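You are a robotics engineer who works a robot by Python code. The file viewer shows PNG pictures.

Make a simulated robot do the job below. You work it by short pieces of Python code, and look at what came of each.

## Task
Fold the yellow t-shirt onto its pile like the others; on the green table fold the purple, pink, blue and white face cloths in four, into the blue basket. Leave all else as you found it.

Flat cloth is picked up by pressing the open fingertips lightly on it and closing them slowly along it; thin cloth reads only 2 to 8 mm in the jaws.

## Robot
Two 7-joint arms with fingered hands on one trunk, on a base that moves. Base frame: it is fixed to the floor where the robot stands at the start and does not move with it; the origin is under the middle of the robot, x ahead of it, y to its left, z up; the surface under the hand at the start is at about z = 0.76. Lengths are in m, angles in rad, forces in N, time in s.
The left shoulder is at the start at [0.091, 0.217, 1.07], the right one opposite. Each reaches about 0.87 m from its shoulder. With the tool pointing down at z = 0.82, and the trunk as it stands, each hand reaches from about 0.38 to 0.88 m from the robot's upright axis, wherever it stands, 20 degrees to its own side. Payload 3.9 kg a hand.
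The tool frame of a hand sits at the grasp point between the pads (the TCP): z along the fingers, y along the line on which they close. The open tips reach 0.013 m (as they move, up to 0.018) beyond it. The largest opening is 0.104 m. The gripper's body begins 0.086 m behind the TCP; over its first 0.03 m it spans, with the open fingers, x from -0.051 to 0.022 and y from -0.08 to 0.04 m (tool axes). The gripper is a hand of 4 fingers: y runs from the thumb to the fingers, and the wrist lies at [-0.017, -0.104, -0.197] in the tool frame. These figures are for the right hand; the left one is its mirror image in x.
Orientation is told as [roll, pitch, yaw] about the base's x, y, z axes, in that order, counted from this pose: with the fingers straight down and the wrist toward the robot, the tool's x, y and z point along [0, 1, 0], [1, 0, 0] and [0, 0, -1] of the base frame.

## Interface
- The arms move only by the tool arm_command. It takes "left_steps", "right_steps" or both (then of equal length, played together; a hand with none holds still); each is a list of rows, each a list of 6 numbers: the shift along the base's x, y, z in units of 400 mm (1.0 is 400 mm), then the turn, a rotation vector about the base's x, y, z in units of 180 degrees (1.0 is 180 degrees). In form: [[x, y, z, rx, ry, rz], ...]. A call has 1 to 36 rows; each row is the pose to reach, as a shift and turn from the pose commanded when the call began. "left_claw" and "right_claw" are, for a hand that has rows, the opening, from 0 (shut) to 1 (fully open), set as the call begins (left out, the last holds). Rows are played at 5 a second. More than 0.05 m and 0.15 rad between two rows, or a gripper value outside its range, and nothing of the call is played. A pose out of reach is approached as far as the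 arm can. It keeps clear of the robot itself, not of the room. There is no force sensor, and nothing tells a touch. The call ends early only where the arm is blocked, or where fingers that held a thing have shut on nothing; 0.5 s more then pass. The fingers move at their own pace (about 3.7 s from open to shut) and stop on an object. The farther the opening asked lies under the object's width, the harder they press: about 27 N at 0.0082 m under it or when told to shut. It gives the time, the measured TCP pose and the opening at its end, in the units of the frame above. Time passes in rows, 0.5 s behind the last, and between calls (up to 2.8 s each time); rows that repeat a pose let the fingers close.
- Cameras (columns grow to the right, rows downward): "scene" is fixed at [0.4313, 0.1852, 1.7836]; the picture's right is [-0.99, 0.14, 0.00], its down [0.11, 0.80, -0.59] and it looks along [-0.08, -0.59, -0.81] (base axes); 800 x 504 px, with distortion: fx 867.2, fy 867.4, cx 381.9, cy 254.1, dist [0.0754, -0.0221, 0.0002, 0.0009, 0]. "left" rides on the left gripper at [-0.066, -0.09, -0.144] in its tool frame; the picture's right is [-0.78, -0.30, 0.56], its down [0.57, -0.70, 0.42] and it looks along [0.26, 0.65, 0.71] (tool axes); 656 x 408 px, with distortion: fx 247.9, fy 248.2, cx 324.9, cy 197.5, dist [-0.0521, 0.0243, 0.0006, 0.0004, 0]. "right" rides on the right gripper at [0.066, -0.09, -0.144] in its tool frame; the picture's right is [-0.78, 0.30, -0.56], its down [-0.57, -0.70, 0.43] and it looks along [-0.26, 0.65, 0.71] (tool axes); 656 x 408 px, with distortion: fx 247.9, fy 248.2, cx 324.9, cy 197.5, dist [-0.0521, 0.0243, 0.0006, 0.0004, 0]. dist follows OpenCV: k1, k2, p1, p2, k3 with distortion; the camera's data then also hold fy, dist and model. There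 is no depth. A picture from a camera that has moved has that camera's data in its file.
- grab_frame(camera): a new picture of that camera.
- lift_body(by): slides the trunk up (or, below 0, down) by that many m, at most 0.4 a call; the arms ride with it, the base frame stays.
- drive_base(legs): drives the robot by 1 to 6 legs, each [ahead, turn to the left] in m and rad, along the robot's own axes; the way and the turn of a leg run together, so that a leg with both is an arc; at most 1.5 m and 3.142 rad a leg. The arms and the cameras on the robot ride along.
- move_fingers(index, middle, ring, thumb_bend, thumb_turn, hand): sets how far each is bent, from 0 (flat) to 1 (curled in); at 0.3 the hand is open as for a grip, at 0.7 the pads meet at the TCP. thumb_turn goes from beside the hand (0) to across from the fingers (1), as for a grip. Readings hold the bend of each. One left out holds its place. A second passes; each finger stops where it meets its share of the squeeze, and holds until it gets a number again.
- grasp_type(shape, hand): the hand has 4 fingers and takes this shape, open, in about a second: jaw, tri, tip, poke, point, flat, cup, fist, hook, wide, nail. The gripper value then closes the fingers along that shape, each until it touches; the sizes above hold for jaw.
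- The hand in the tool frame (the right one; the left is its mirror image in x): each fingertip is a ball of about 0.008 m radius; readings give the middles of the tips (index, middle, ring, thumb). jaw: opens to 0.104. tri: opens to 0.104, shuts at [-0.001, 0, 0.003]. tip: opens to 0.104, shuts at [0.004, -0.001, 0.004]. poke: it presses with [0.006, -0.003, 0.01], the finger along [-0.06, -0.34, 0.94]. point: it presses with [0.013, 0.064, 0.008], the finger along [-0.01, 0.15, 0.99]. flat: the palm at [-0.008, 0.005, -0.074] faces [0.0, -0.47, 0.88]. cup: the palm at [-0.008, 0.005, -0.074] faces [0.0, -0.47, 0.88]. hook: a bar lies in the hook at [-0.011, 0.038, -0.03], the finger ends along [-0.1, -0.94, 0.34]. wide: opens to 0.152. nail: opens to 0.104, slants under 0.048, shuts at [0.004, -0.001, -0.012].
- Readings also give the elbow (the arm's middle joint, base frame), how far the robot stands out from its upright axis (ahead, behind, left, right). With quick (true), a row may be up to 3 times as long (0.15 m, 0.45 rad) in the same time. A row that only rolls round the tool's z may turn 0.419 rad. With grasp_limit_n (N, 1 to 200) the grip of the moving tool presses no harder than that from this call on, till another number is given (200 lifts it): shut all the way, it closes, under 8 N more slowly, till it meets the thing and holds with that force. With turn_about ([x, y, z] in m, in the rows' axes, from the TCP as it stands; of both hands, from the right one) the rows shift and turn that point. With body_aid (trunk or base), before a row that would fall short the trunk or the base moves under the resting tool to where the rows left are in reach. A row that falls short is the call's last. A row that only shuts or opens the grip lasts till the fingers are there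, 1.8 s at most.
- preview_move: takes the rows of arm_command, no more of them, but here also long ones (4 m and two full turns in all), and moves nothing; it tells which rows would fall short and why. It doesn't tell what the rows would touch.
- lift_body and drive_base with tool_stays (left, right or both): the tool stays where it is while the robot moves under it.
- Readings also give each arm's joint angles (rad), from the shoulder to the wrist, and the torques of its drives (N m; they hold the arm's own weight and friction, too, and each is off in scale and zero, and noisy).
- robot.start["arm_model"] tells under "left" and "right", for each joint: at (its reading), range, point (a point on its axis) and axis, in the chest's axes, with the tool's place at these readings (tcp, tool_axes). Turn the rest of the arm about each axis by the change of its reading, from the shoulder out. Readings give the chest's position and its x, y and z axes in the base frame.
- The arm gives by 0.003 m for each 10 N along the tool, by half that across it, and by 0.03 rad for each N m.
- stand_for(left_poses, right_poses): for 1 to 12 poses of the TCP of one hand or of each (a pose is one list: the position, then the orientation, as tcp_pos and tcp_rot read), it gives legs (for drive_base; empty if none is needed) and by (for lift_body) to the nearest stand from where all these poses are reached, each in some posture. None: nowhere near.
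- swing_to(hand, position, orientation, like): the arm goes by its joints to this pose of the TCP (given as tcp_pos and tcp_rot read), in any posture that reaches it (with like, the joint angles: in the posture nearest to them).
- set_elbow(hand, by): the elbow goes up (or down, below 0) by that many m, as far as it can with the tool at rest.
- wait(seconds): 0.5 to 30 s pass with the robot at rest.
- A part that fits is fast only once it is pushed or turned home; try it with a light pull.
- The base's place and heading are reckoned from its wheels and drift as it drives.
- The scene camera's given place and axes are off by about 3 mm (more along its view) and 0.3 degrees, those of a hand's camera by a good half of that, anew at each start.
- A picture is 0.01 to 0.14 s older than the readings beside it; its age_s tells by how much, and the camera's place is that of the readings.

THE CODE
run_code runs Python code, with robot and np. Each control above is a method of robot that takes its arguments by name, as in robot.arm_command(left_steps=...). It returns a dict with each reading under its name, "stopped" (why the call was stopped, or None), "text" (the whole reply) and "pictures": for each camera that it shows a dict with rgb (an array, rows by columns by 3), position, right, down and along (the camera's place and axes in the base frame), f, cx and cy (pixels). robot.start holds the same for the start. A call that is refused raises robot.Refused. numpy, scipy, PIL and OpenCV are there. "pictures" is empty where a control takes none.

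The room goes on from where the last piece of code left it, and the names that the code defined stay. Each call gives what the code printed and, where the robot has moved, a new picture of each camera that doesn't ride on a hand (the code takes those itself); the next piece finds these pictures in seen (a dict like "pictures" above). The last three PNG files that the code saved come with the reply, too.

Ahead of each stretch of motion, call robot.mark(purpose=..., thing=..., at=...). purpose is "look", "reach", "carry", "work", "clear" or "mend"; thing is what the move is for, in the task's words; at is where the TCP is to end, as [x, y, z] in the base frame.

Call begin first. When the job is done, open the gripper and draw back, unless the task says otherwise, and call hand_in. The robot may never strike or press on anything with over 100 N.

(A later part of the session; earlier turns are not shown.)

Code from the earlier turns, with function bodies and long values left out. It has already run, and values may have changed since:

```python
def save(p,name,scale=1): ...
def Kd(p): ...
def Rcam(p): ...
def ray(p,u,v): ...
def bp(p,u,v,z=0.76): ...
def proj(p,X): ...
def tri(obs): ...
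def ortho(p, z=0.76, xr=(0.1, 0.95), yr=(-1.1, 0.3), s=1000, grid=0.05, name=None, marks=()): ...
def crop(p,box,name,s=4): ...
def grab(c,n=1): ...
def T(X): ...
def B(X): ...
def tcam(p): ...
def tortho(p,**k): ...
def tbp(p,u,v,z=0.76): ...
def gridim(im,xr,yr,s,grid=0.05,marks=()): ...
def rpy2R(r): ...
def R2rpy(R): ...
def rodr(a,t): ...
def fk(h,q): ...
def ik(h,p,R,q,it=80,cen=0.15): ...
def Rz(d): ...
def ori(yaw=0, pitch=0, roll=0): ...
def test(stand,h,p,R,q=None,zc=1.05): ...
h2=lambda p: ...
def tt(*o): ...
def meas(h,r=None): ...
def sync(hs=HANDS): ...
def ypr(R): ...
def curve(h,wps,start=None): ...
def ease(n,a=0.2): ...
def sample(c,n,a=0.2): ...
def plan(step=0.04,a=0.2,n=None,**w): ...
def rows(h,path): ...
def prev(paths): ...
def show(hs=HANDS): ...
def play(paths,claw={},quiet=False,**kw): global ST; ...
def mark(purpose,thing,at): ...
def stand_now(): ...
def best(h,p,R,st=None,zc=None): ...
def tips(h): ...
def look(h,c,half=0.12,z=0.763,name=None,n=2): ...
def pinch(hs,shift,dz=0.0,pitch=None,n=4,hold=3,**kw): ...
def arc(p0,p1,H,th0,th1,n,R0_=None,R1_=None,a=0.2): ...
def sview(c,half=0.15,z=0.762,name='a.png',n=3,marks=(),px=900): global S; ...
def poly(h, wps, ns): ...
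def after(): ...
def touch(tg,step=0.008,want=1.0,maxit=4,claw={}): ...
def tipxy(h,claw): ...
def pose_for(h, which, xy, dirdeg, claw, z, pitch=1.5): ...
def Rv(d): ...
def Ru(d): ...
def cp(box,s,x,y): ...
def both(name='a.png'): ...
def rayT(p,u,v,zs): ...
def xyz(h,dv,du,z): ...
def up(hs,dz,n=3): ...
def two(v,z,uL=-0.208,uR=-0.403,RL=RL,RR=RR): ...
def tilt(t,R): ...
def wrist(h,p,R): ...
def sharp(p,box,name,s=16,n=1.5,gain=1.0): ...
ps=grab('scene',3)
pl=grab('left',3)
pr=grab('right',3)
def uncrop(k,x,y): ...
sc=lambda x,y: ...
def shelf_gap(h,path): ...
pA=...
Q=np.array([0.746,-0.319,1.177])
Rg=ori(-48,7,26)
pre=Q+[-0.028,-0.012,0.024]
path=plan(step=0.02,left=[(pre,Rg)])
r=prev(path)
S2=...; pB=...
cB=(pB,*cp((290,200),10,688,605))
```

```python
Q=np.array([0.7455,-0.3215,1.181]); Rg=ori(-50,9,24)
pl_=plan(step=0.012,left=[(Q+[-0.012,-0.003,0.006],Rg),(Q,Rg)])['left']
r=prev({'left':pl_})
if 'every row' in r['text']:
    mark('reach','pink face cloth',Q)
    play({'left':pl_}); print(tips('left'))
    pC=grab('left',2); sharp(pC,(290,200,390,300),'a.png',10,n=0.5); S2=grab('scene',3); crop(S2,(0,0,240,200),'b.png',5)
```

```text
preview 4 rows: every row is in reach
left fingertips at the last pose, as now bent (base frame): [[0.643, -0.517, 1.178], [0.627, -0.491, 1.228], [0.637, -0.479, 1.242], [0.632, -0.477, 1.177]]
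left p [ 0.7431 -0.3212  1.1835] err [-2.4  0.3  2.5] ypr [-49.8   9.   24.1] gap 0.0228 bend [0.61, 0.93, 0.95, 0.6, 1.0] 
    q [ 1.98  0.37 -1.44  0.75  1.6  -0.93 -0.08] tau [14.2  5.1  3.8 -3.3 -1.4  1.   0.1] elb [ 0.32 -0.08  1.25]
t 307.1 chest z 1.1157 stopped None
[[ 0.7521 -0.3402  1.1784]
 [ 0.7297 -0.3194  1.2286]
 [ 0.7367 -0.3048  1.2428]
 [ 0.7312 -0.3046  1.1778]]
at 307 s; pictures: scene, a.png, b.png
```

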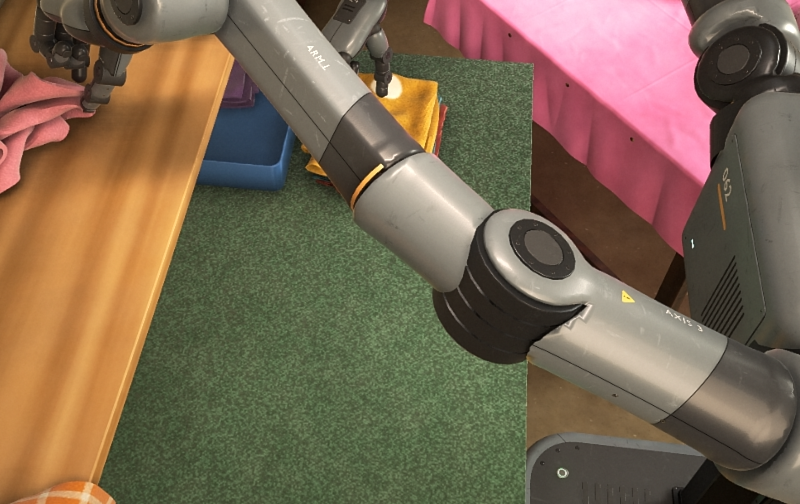

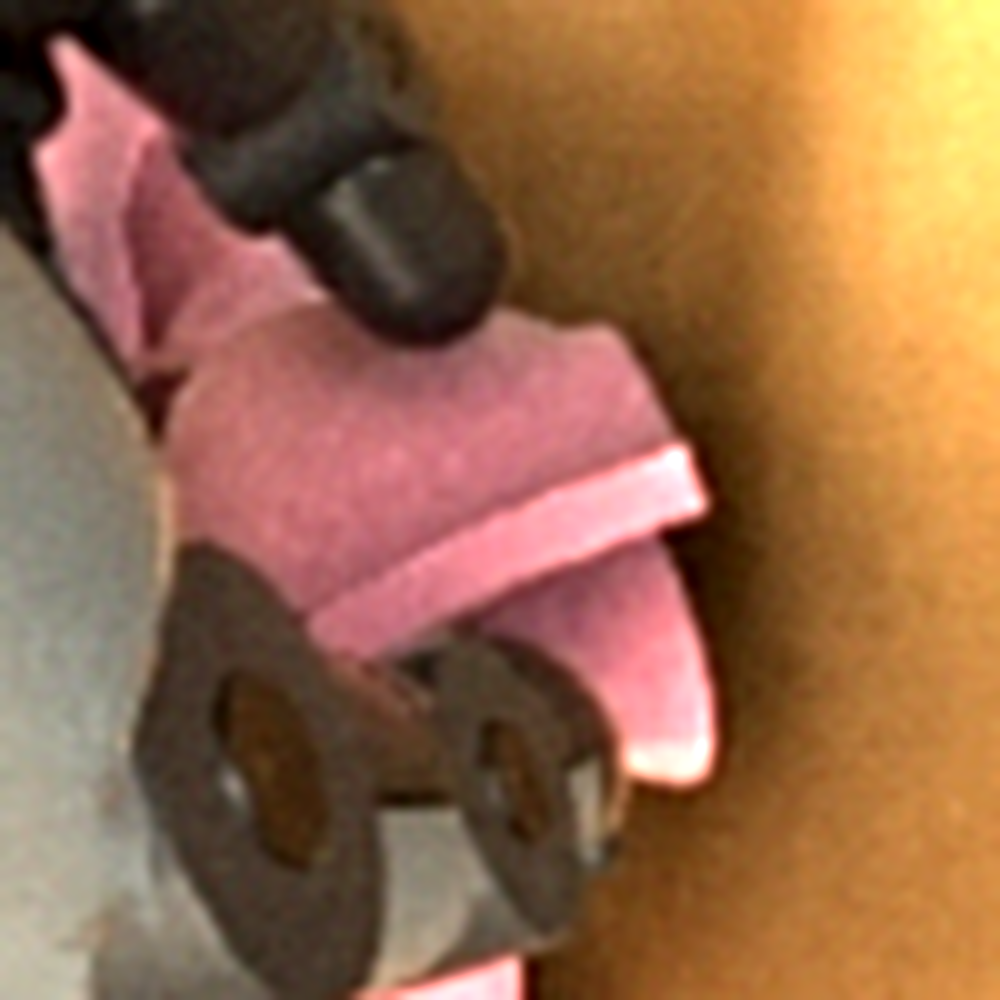

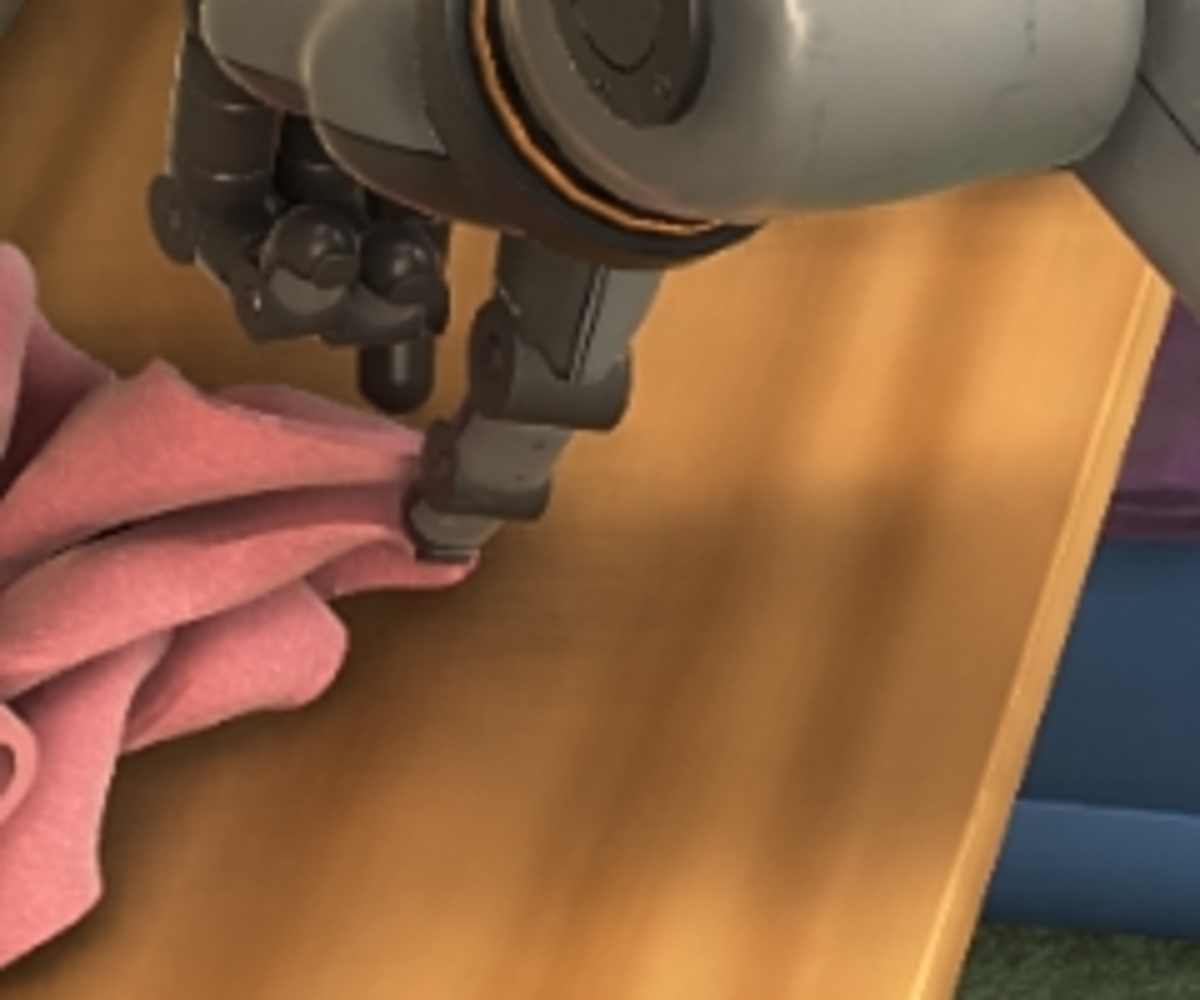

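```python
Q2=Q+[0.001,-0.002,-0.004]
play({'left':poly('left',[(Q2,Rg),(Q2,Rg)],[2,4])},claw={'left':0.0},grasp_limit_n=10); print(tips('left'))
pC=grab('left',1); sharp(pC,(290,200,390,300),'a.png',10,n=0.5); S2=grab('scene',2); crop(S2,(0,0,240,200),'b.png',5)
```

```text
left p [ 0.7443 -0.3238  1.1792] err [-2.2 -0.3  2.2] ypr [-49.8   9.1  24.2] gap 0.0 bend [0.68, 0.94, 0.96, 0.7, 1.0] 
    q [ 1.97  0.36 -1.44  0.74  1.6  -0.93 -0.08] tau [14.6  6.   4.2 -2.5 -1.4  1.1  0.2] elb [ 0.32 -0.08  1.25]
t 308.8 chest z 1.1157 stopped None
[[ 0.7458 -0.3327  1.1726]
 [ 0.731  -0.3218  1.2248]
 [ 0.737  -0.3079  1.2404]
 [ 0.7395 -0.3138  1.1741]]
at 309 s; pictures: scene, a.png, b.png
```

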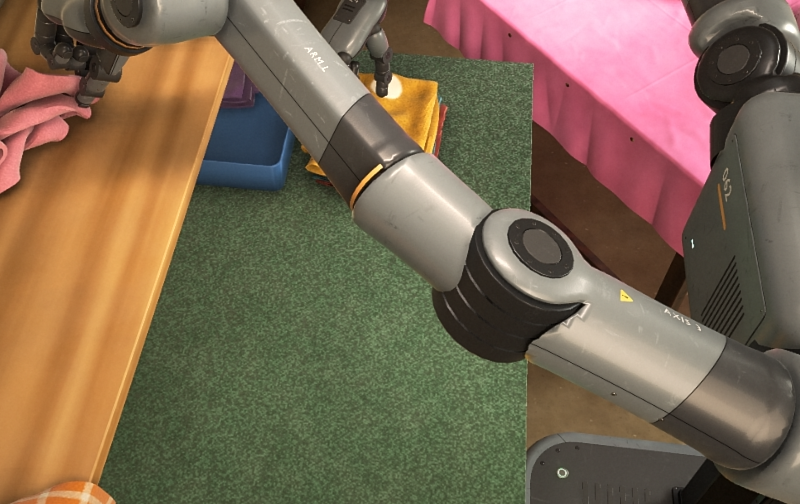

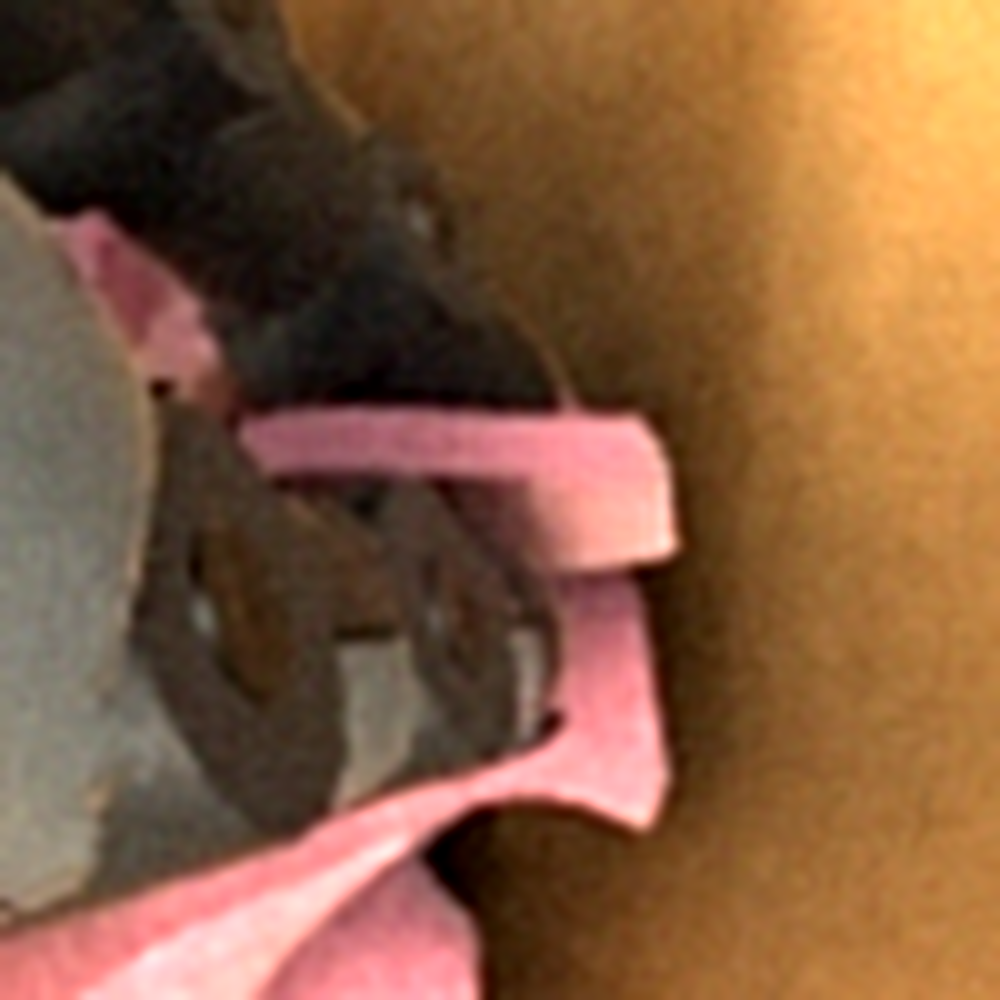

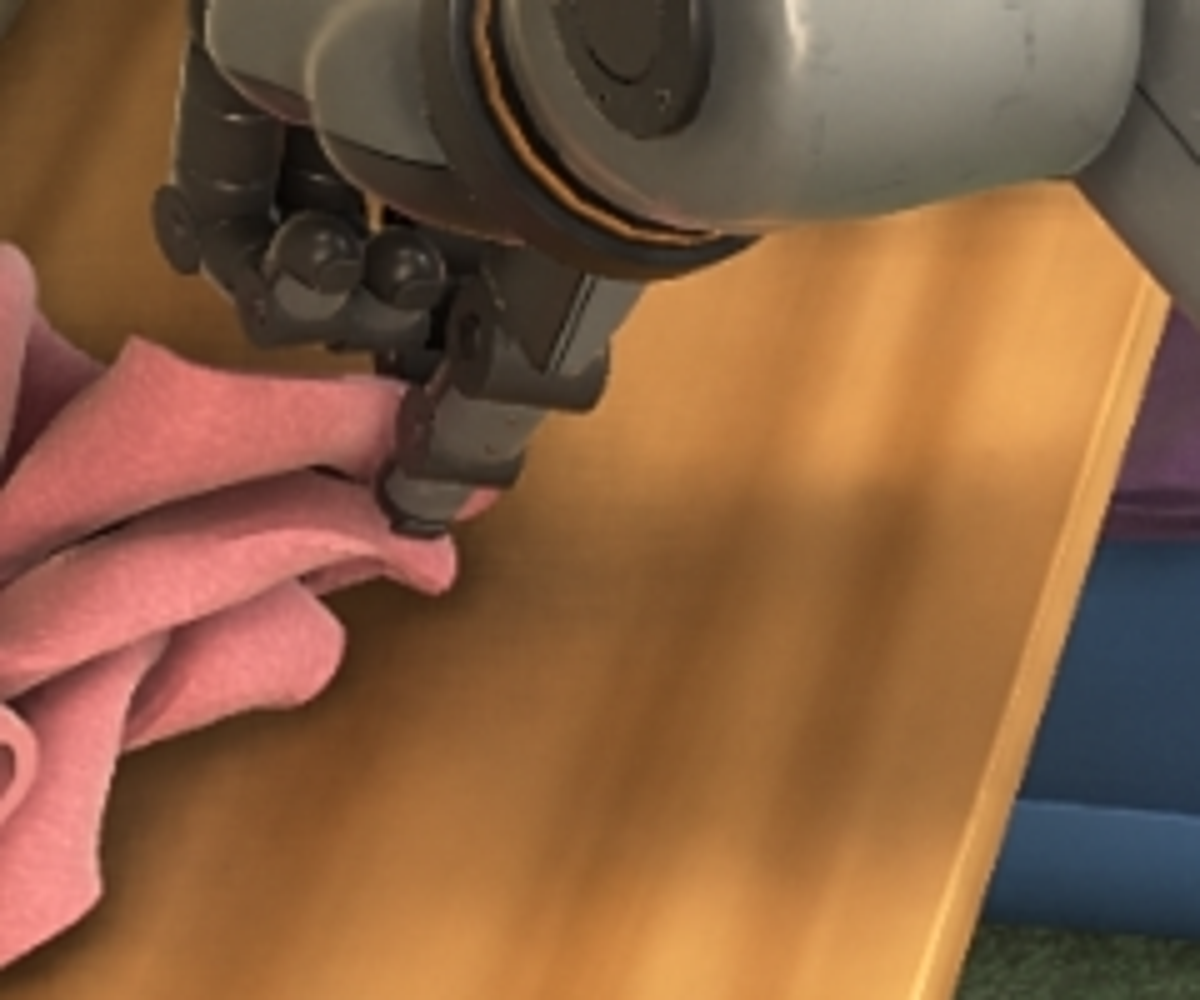

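```python
Hf=np.array([0.42,-0.24,1.115])
mark('carry','pink face cloth',Hf)
ST=robot.drive_base(legs=[[-0.047,0]]); after()
path=plan(step=0.028,left=[(np.array([0.63,-0.30,1.27]),ori(-45,18,15)),(np.array([0.52,-0.265,1.335]),ori(-45,22,8)),(np.array([0.415,-0.245,1.30]),ori(-50,14,0)),(np.array([0.405,-0.24,1.20]),ori(-56,6,0)),(Hf,ori(-60,0,0))])
print(shelf_gap('left',path['left']))
r=prev(path)
if 'every row' in r['text']:
    play(path)
    both()
```

```text
stand [-0.0794 -0.2509 -0.2936] 1.1158
left p [ 0.6996 -0.3228  1.1781] err [0. 0. 0.] ypr [-49.8   9.   24.1] gap 0.0 bend [0.69, 1.0, 1.0, 0.7, 1.0] 
    q [ 1.97  0.36 -1.44  0.74  1.6  -0.93 -0.08] tau [15.5  5.9  4.  -2.2 -1.4  1.1 -0.1] elb [ 0.27 -0.08  1.25]
right p [ 0.4506 -0.5798  0.9483] err [0. 0. 0.] ypr [49.9  5.  15.2] gap 0.0559 bend [0.49, 0.93, 0.95, 0.48, 1.0] 
    q [ 0.82  1.65 -0.78  1.75  2.35 -1.07 -0.64] tau [12.6  7.1 11.2 -2.1 -0.   0.4 -0.1] elb [ 0.08 -0.75  1.16]
t 310.3 chest z 1.1158 stopped None
[0.017 0.026 0.04  0.057 0.076 0.095 0.113 0.133 0.154 0.174 0.191 0.202 0.21  0.219 0.225 0.215 0.202 0.191 0.183 0.17  0.156 0.146 0.139 0.135]
preview 24 rows: every row is in reach
left fingertips at the last pose, as now bent (base frame): [[0.34, -0.342, 1.111], [0.355, -0.331, 1.172], [0.373, -0.323, 1.18], [0.344, -0.325, 1.112]]
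left p [ 0.4187 -0.2401  1.116 ] err [-1.3 -0.1  1. ] ypr [-60.   -0.1   0.2] gap 0.0 bend [0.69, 1.0, 1.0, 0.7, 1.0] 
    q [ 1.84  1.24 -1.27  2.08  1.93 -1.02  0.25] tau [ 9.8  2.5  6.  -3.4 -1.5  1.1  0.1] elb [0.19 0.15 1.26]
t 315.8 chest z 1.1162 stopped None
at 317 s; pictures: scene, a.png
```

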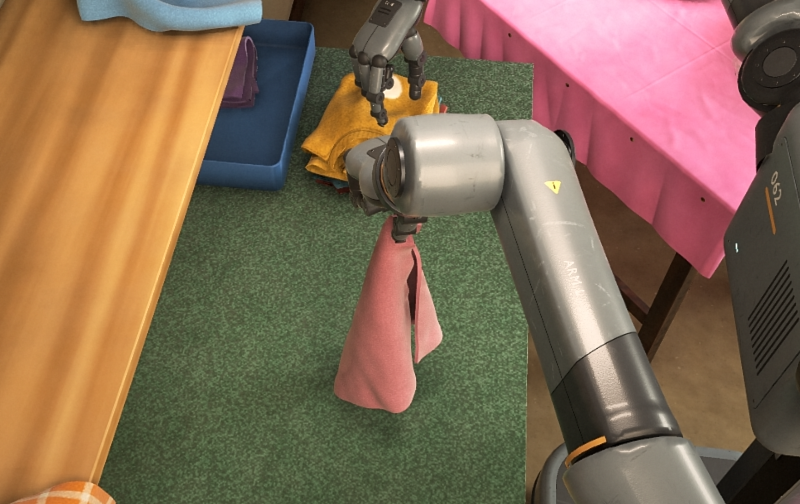

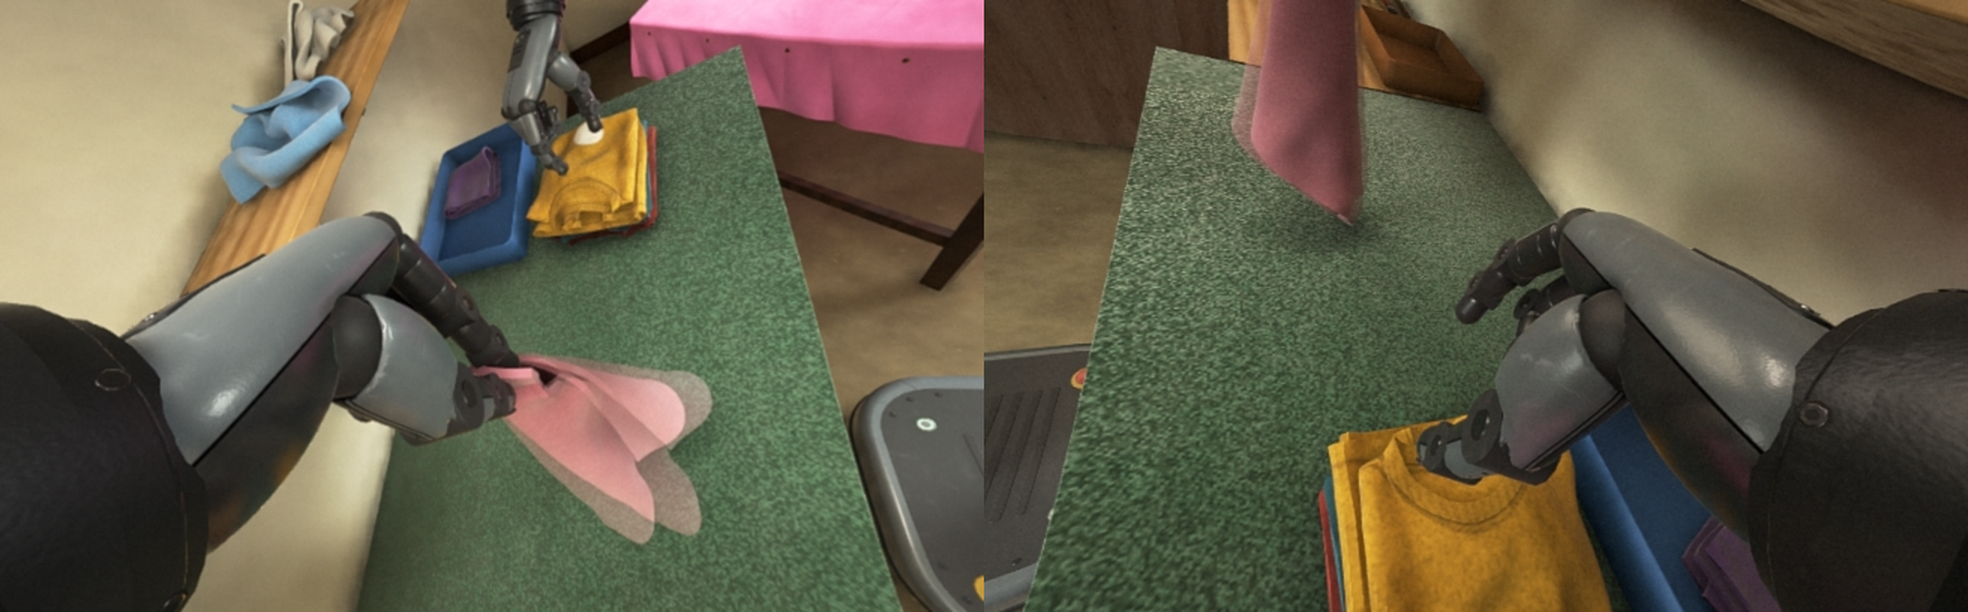

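```python
def three(bs=(300,180,480,450),bl=(280,200,520,408),br=(130,0,330,200)):
    global ps,pl,pr
    ps=grab('scene'); pl=grab('left'); pr=grab('right')
    global BX; BX={'s':bs,'l':bl,'r':br}
    crop(ps,bs,'scene.png',4); crop(pl,bl,'left.png',4); crop(pr,br,'right.png',4)
def q_(k,x,y): return ({'s':ps,'l':pl,'r':pr}[k],*cp(BX[k],4,x,y))
three()
```

```text
at 321 s; pictures: scene.png, left.png, right.png
```

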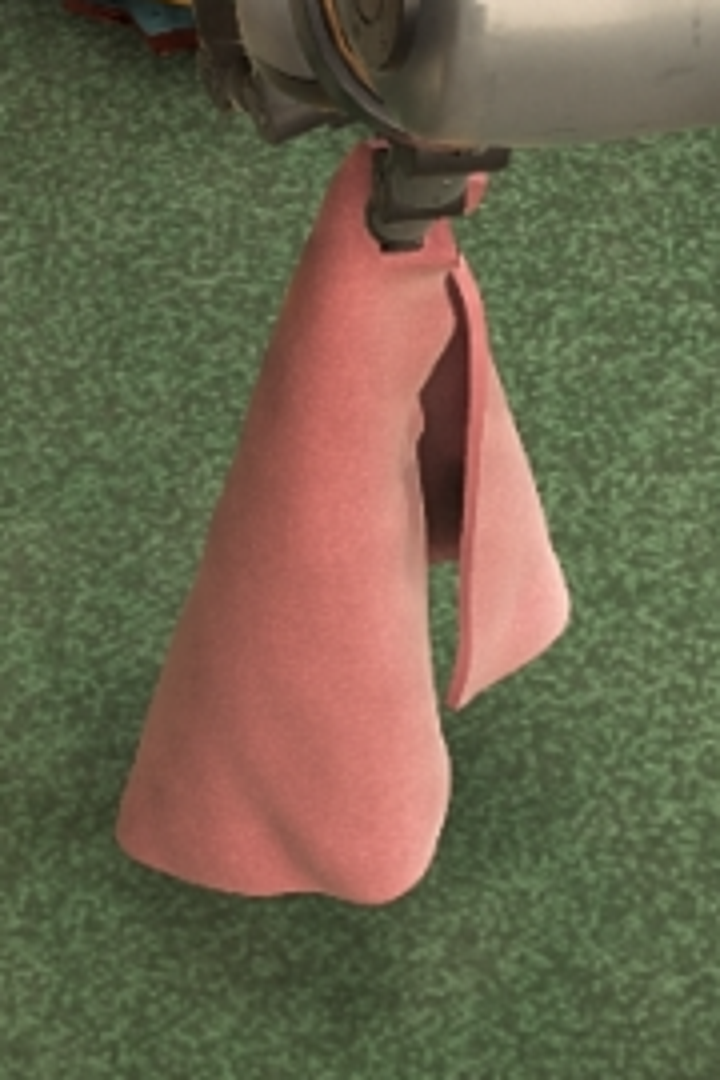

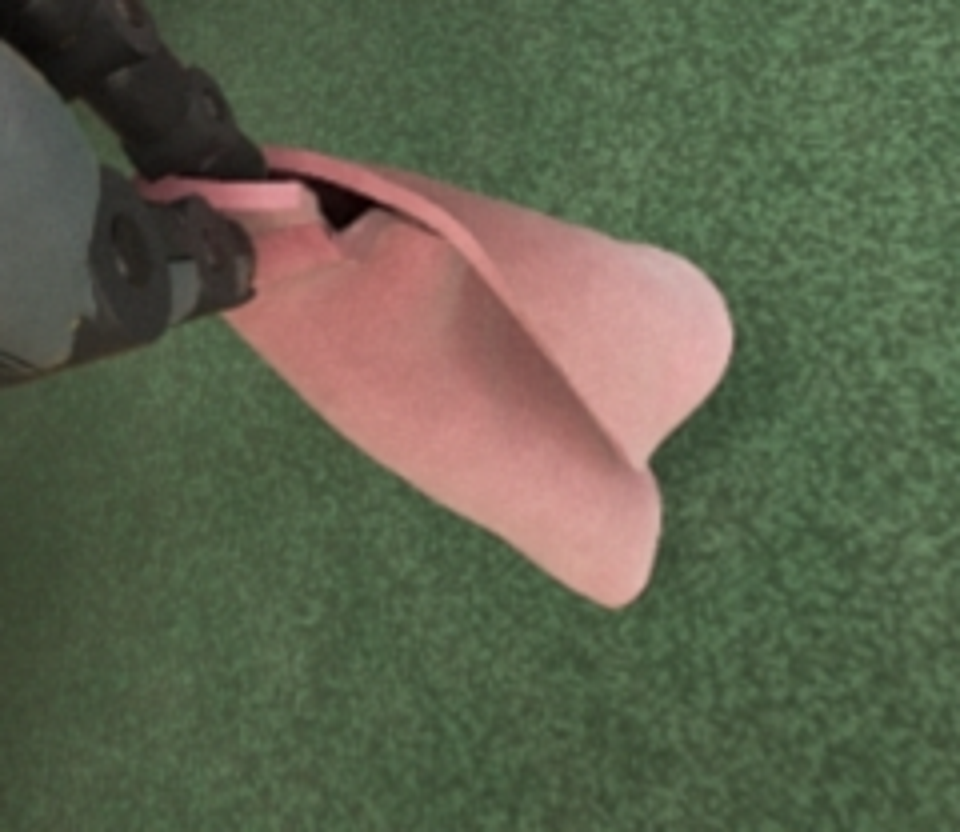

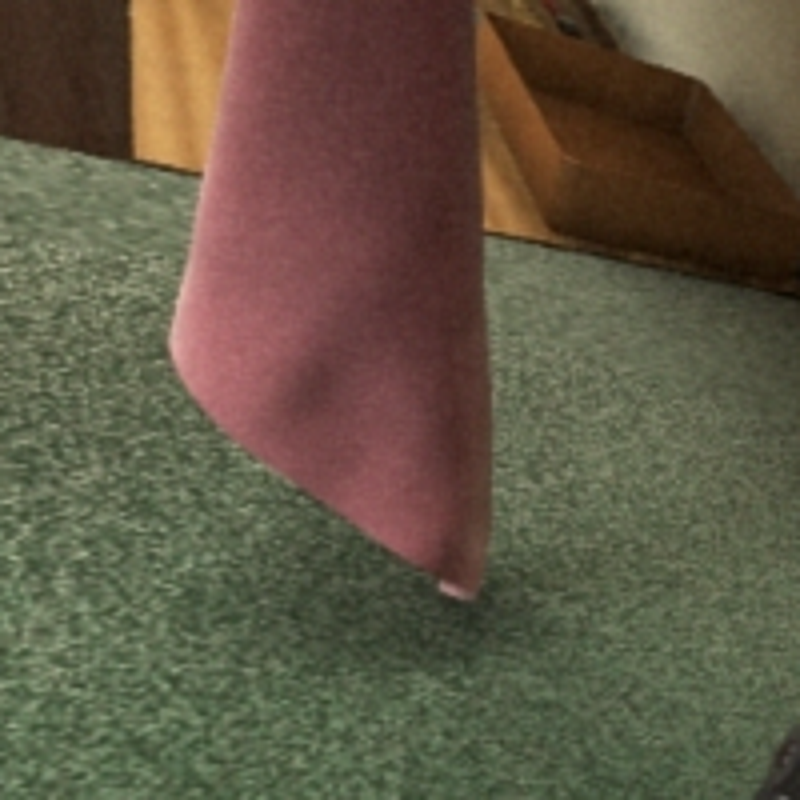

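```python
print('C2',tt(q_('s',455,707),q_('l',645,468)))
print('pleat R',tt(q_('s',568,615),q_('l',700,275)),tt(q_('s',568,615),q_('r',170,345)))
print('pleat L',tt(q_('s',385,903),q_('l',618,607)))
print('edge mid',tt(q_('s',472,330),q_('l',440,225)))
print('low',tbp(pr,*cp(BX['r'],4,465,597),0.78),tbp(pr,*cp(BX['r'],4,465,597),0.77))
print(tips('left'))
for yaw in (0,15,30,45,60):
    print(yaw,[float(best('left',np.array([v,-0.24,1.085]),ori(yaw,pi,ro))[0]) for v in (0.46,0.5) for pi,ro in ((0,0),(15,0),(15,-15))])
```

```text
C2 (array([ 0.3891, -0.2123,  0.9065]), array([0.0024, 0.0024]))
pleat R (array([ 0.3667, -0.2758,  0.8658]), array([0.0067, 0.0067])) (array([ 0.3635, -0.2658,  0.877 ]), array([0.0028, 0.0028]))
pleat L (array([ 0.4063, -0.1702,  0.8643]), array([0.0004, 0.0004]))
edge mid (array([ 0.3963, -0.249 ,  1.0467]), array([0.0034, 0.0034]))
low [ 0.479  -0.2875  0.78  ] [ 0.4826 -0.2763  0.77  ]
[[ 0.4141 -0.2458  1.1121]
 [ 0.4269 -0.2331  1.173 ]
 [ 0.4421 -0.2214  1.1808]
 [ 0.4149 -0.2297  1.1134]]
0 [0.41, 0.24, 0.18, 0.55, 0.37, 0.31]
15 [0.46, 0.31, 0.19, 0.55, 0.44, 0.34]
30 [0.45, 0.38, 0.25, 0.46, 0.4, 0.39]
45 [0.38, 0.32, 0.34, 0.38, 0.33, 0.35]
60 [0.32, 0.27, 0.32, 0.31, 0.26, 0.32]
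at 321 s; pictures: none, as the robot has not moved
```

```python
Hf=np.array([0.44,-0.25,1.095]); Rh_=ori(-25,0,-65)
path=plan(step=0.022,left=[(Hf,Rh_)]); print(shelf_gap('left',path['left']))
r=prev(path)
if 'every row' in r['text']:
    mark('work','pink face cloth',Hf)
    play(path)
    three(bs=(290,170,490,450),bl=(250,150,550,408))
```

```text
[0.134 0.133 0.13  0.127 0.123 0.119 0.115 0.111 0.108 0.105 0.101 0.099 0.096 0.094 0.092 0.09  0.089 0.088 0.087 0.086 0.086 0.086 0.086 0.086]
preview 24 rows: every row is in reach
left fingertips at the last pose, as now bent (base frame): [[0.36, -0.358, 1.1], [0.396, -0.306, 1.109], [0.404, -0.293, 1.096], [0.352, -0.346, 1.092]]
left p [ 0.4382 -0.2494  1.0955] err [-1.8  0.6  0.5] ypr [-24.7   0.1 -64.9] gap 0.0 bend [0.69, 1.0, 1.0, 0.7, 1.0] 
    q [ 1.42  1.4  -1.18  2.06  2.52 -0.48  0.53] tau [10.9  3.4  6.4 -1.8 -0.6  1.2 -0. ] elb [0.17 0.2  1.19]
t 327.7 chest z 1.1157 stopped None
at 329 s; pictures: scene, scene.png, left.png, right.png
```

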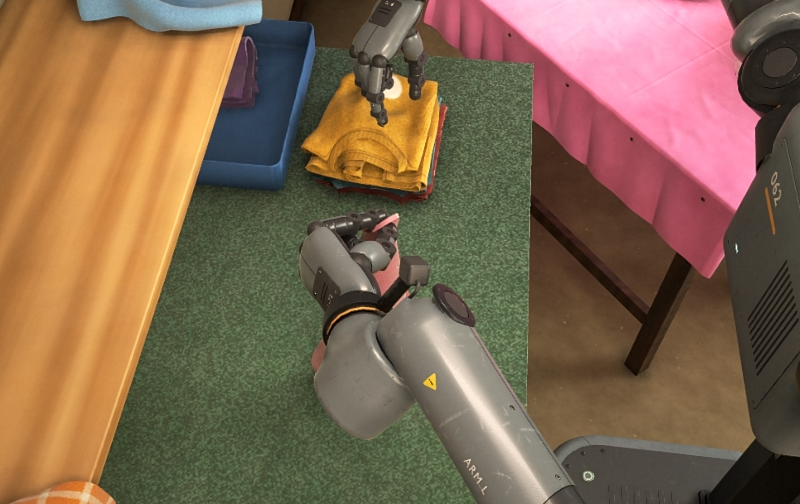

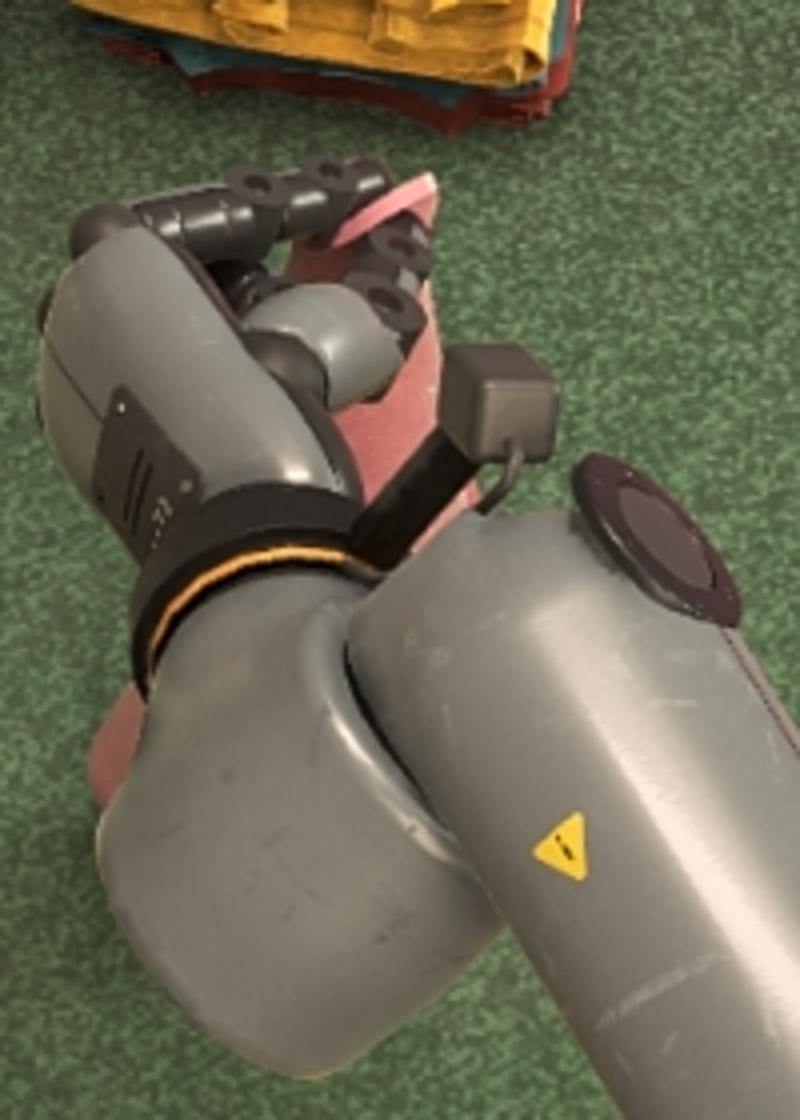

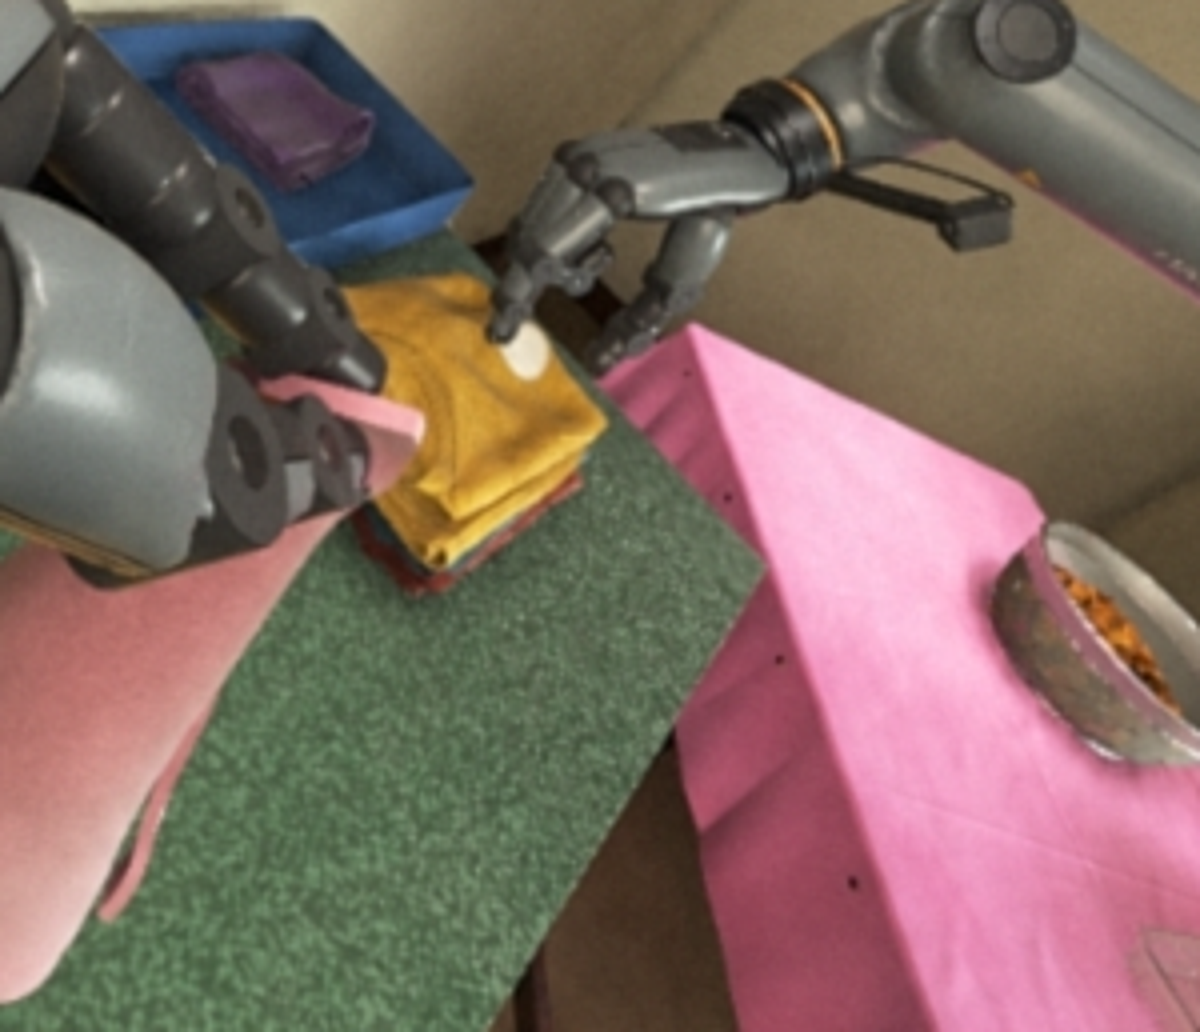

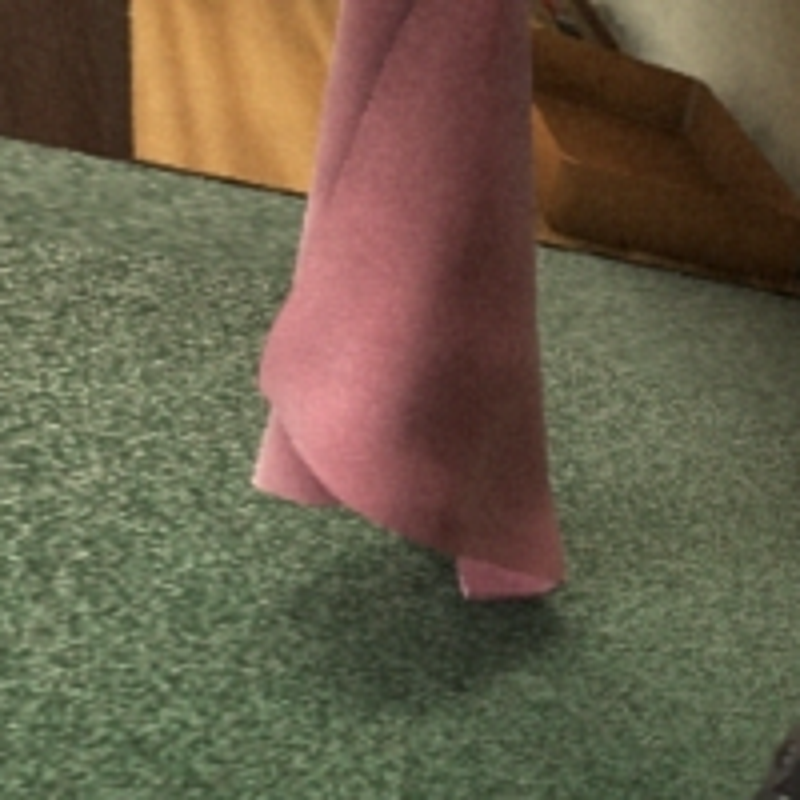

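```python
three(bs=(290,170,490,450),bl=(120,250,380,408))
print('C2',tt(q_('l',*(np.array(cp((250,150),4,110,915))-BX['l'][:2])*4),q_('r',263,385)))
print('pleatL',tt(q_('l',*(np.array(cp((250,150),4,20,998))-BX['l'][:2])*4),q_('r',255,485)))
print(T(pl['position']),T(pr['position']))
```

```text
C2 (array([ 0.3931, -0.2727,  0.8693]), array([0.0023, 0.0023]))
pleatL (array([ 0.3915, -0.2585,  0.8142]), array([0.0022, 0.0022]))
[ 0.3987 -0.1192  1.2166] [ 0.3632 -0.6417  1.0965]
at 329 s; pictures: scene.png, left.png, right.png
```

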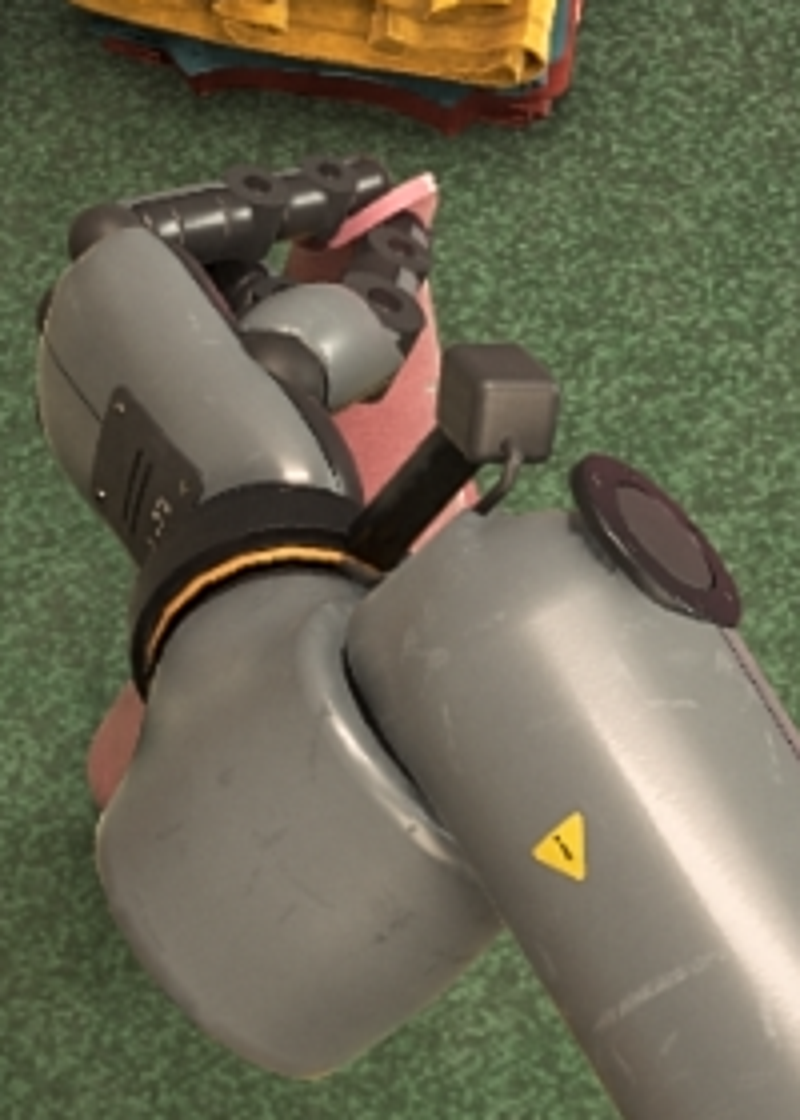

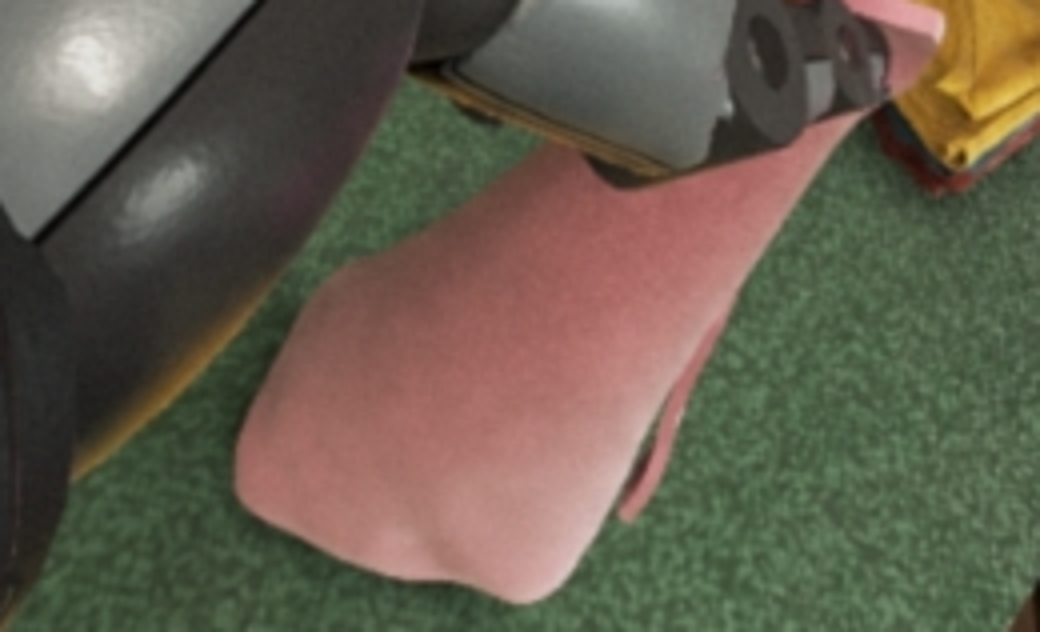

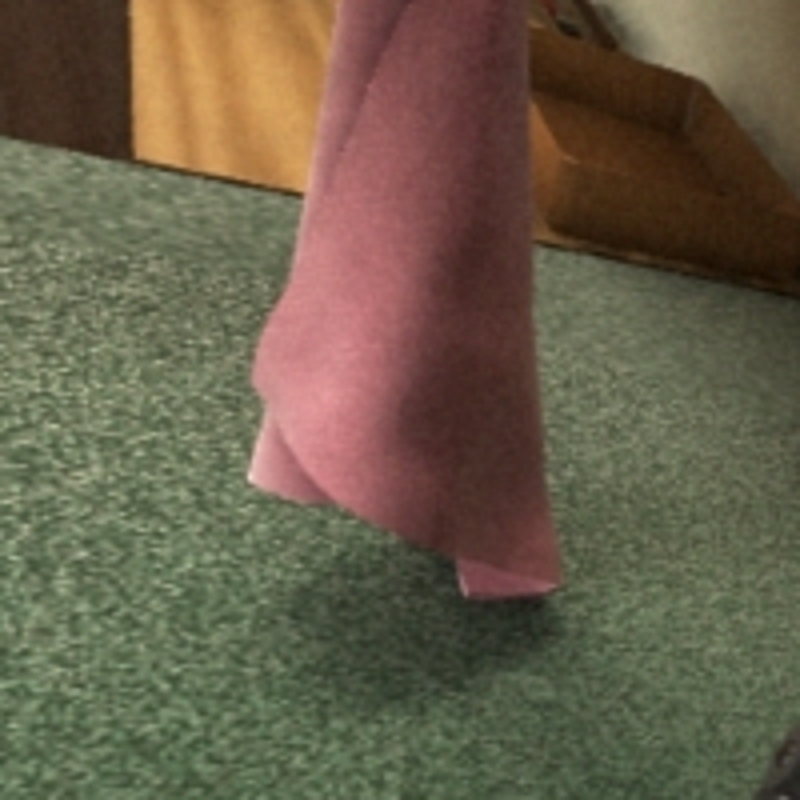

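```python
Hf=np.array([0.44,-0.335,1.028])
path=plan(step=0.016,left=[(np.array([0.44,-0.275,1.06]),Rh_),(Hf,Rh_)],right=[(np.array([0.35,-0.50,0.89]),ori(62,5,-10))])
r=prev(path)
if 'every row' in r['text']:
    mark('work','pink face cloth',Hf)
    play(path,claw={'right':0.4})
    three(bs=(290,140,490,420),bl=(120,250,380,408),br=(130,0,430,250))
```

```text
preview 12 rows: every row is in reach
left fingertips at the last pose, as now bent (base frame): [[0.339, -0.44, 1.033], [0.375, -0.389, 1.042], [0.382, -0.375, 1.029], [0.332, -0.428, 1.024]]
right fingertips at the last pose, as now bent (base frame): [[0.23, -0.538, 0.888], [0.21, -0.579, 0.938], [0.22, -0.593, 0.948], [0.189, -0.598, 0.885]]
left p [ 0.4389 -0.3344  1.0284] err [-1.1  0.6  0.4] ypr [-24.7   0.1 -64.9] gap 0.0 bend [0.69, 1.0, 1.0, 0.7, 1.0] 
    q [ 1.53  1.15 -1.45  2.04  2.28 -0.19  0.68] tau [11.5  3.3  6.7 -1.  -1.   1.3  0.1] elb [0.23 0.15 1.19]
right p [ 0.3491 -0.4998  0.8904] err [-0.9  0.2  0.4] ypr [61.8  5.1 -9.9] gap 0.0418 bend [0.55, 0.93, 0.95, 0.54, 1.0] 
    q [ 0.47  2.07 -0.7   2.51  1.99 -0.35 -0.59] tau [ 7.4  6.1  7.6 -2.3 -0.4  1.  -0. ] elb [-0.   -0.73  1.25]
t 331.9 chest z 1.1166 stopped None
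at 332 s; pictures: scene, scene.png, left.png, right.png
```

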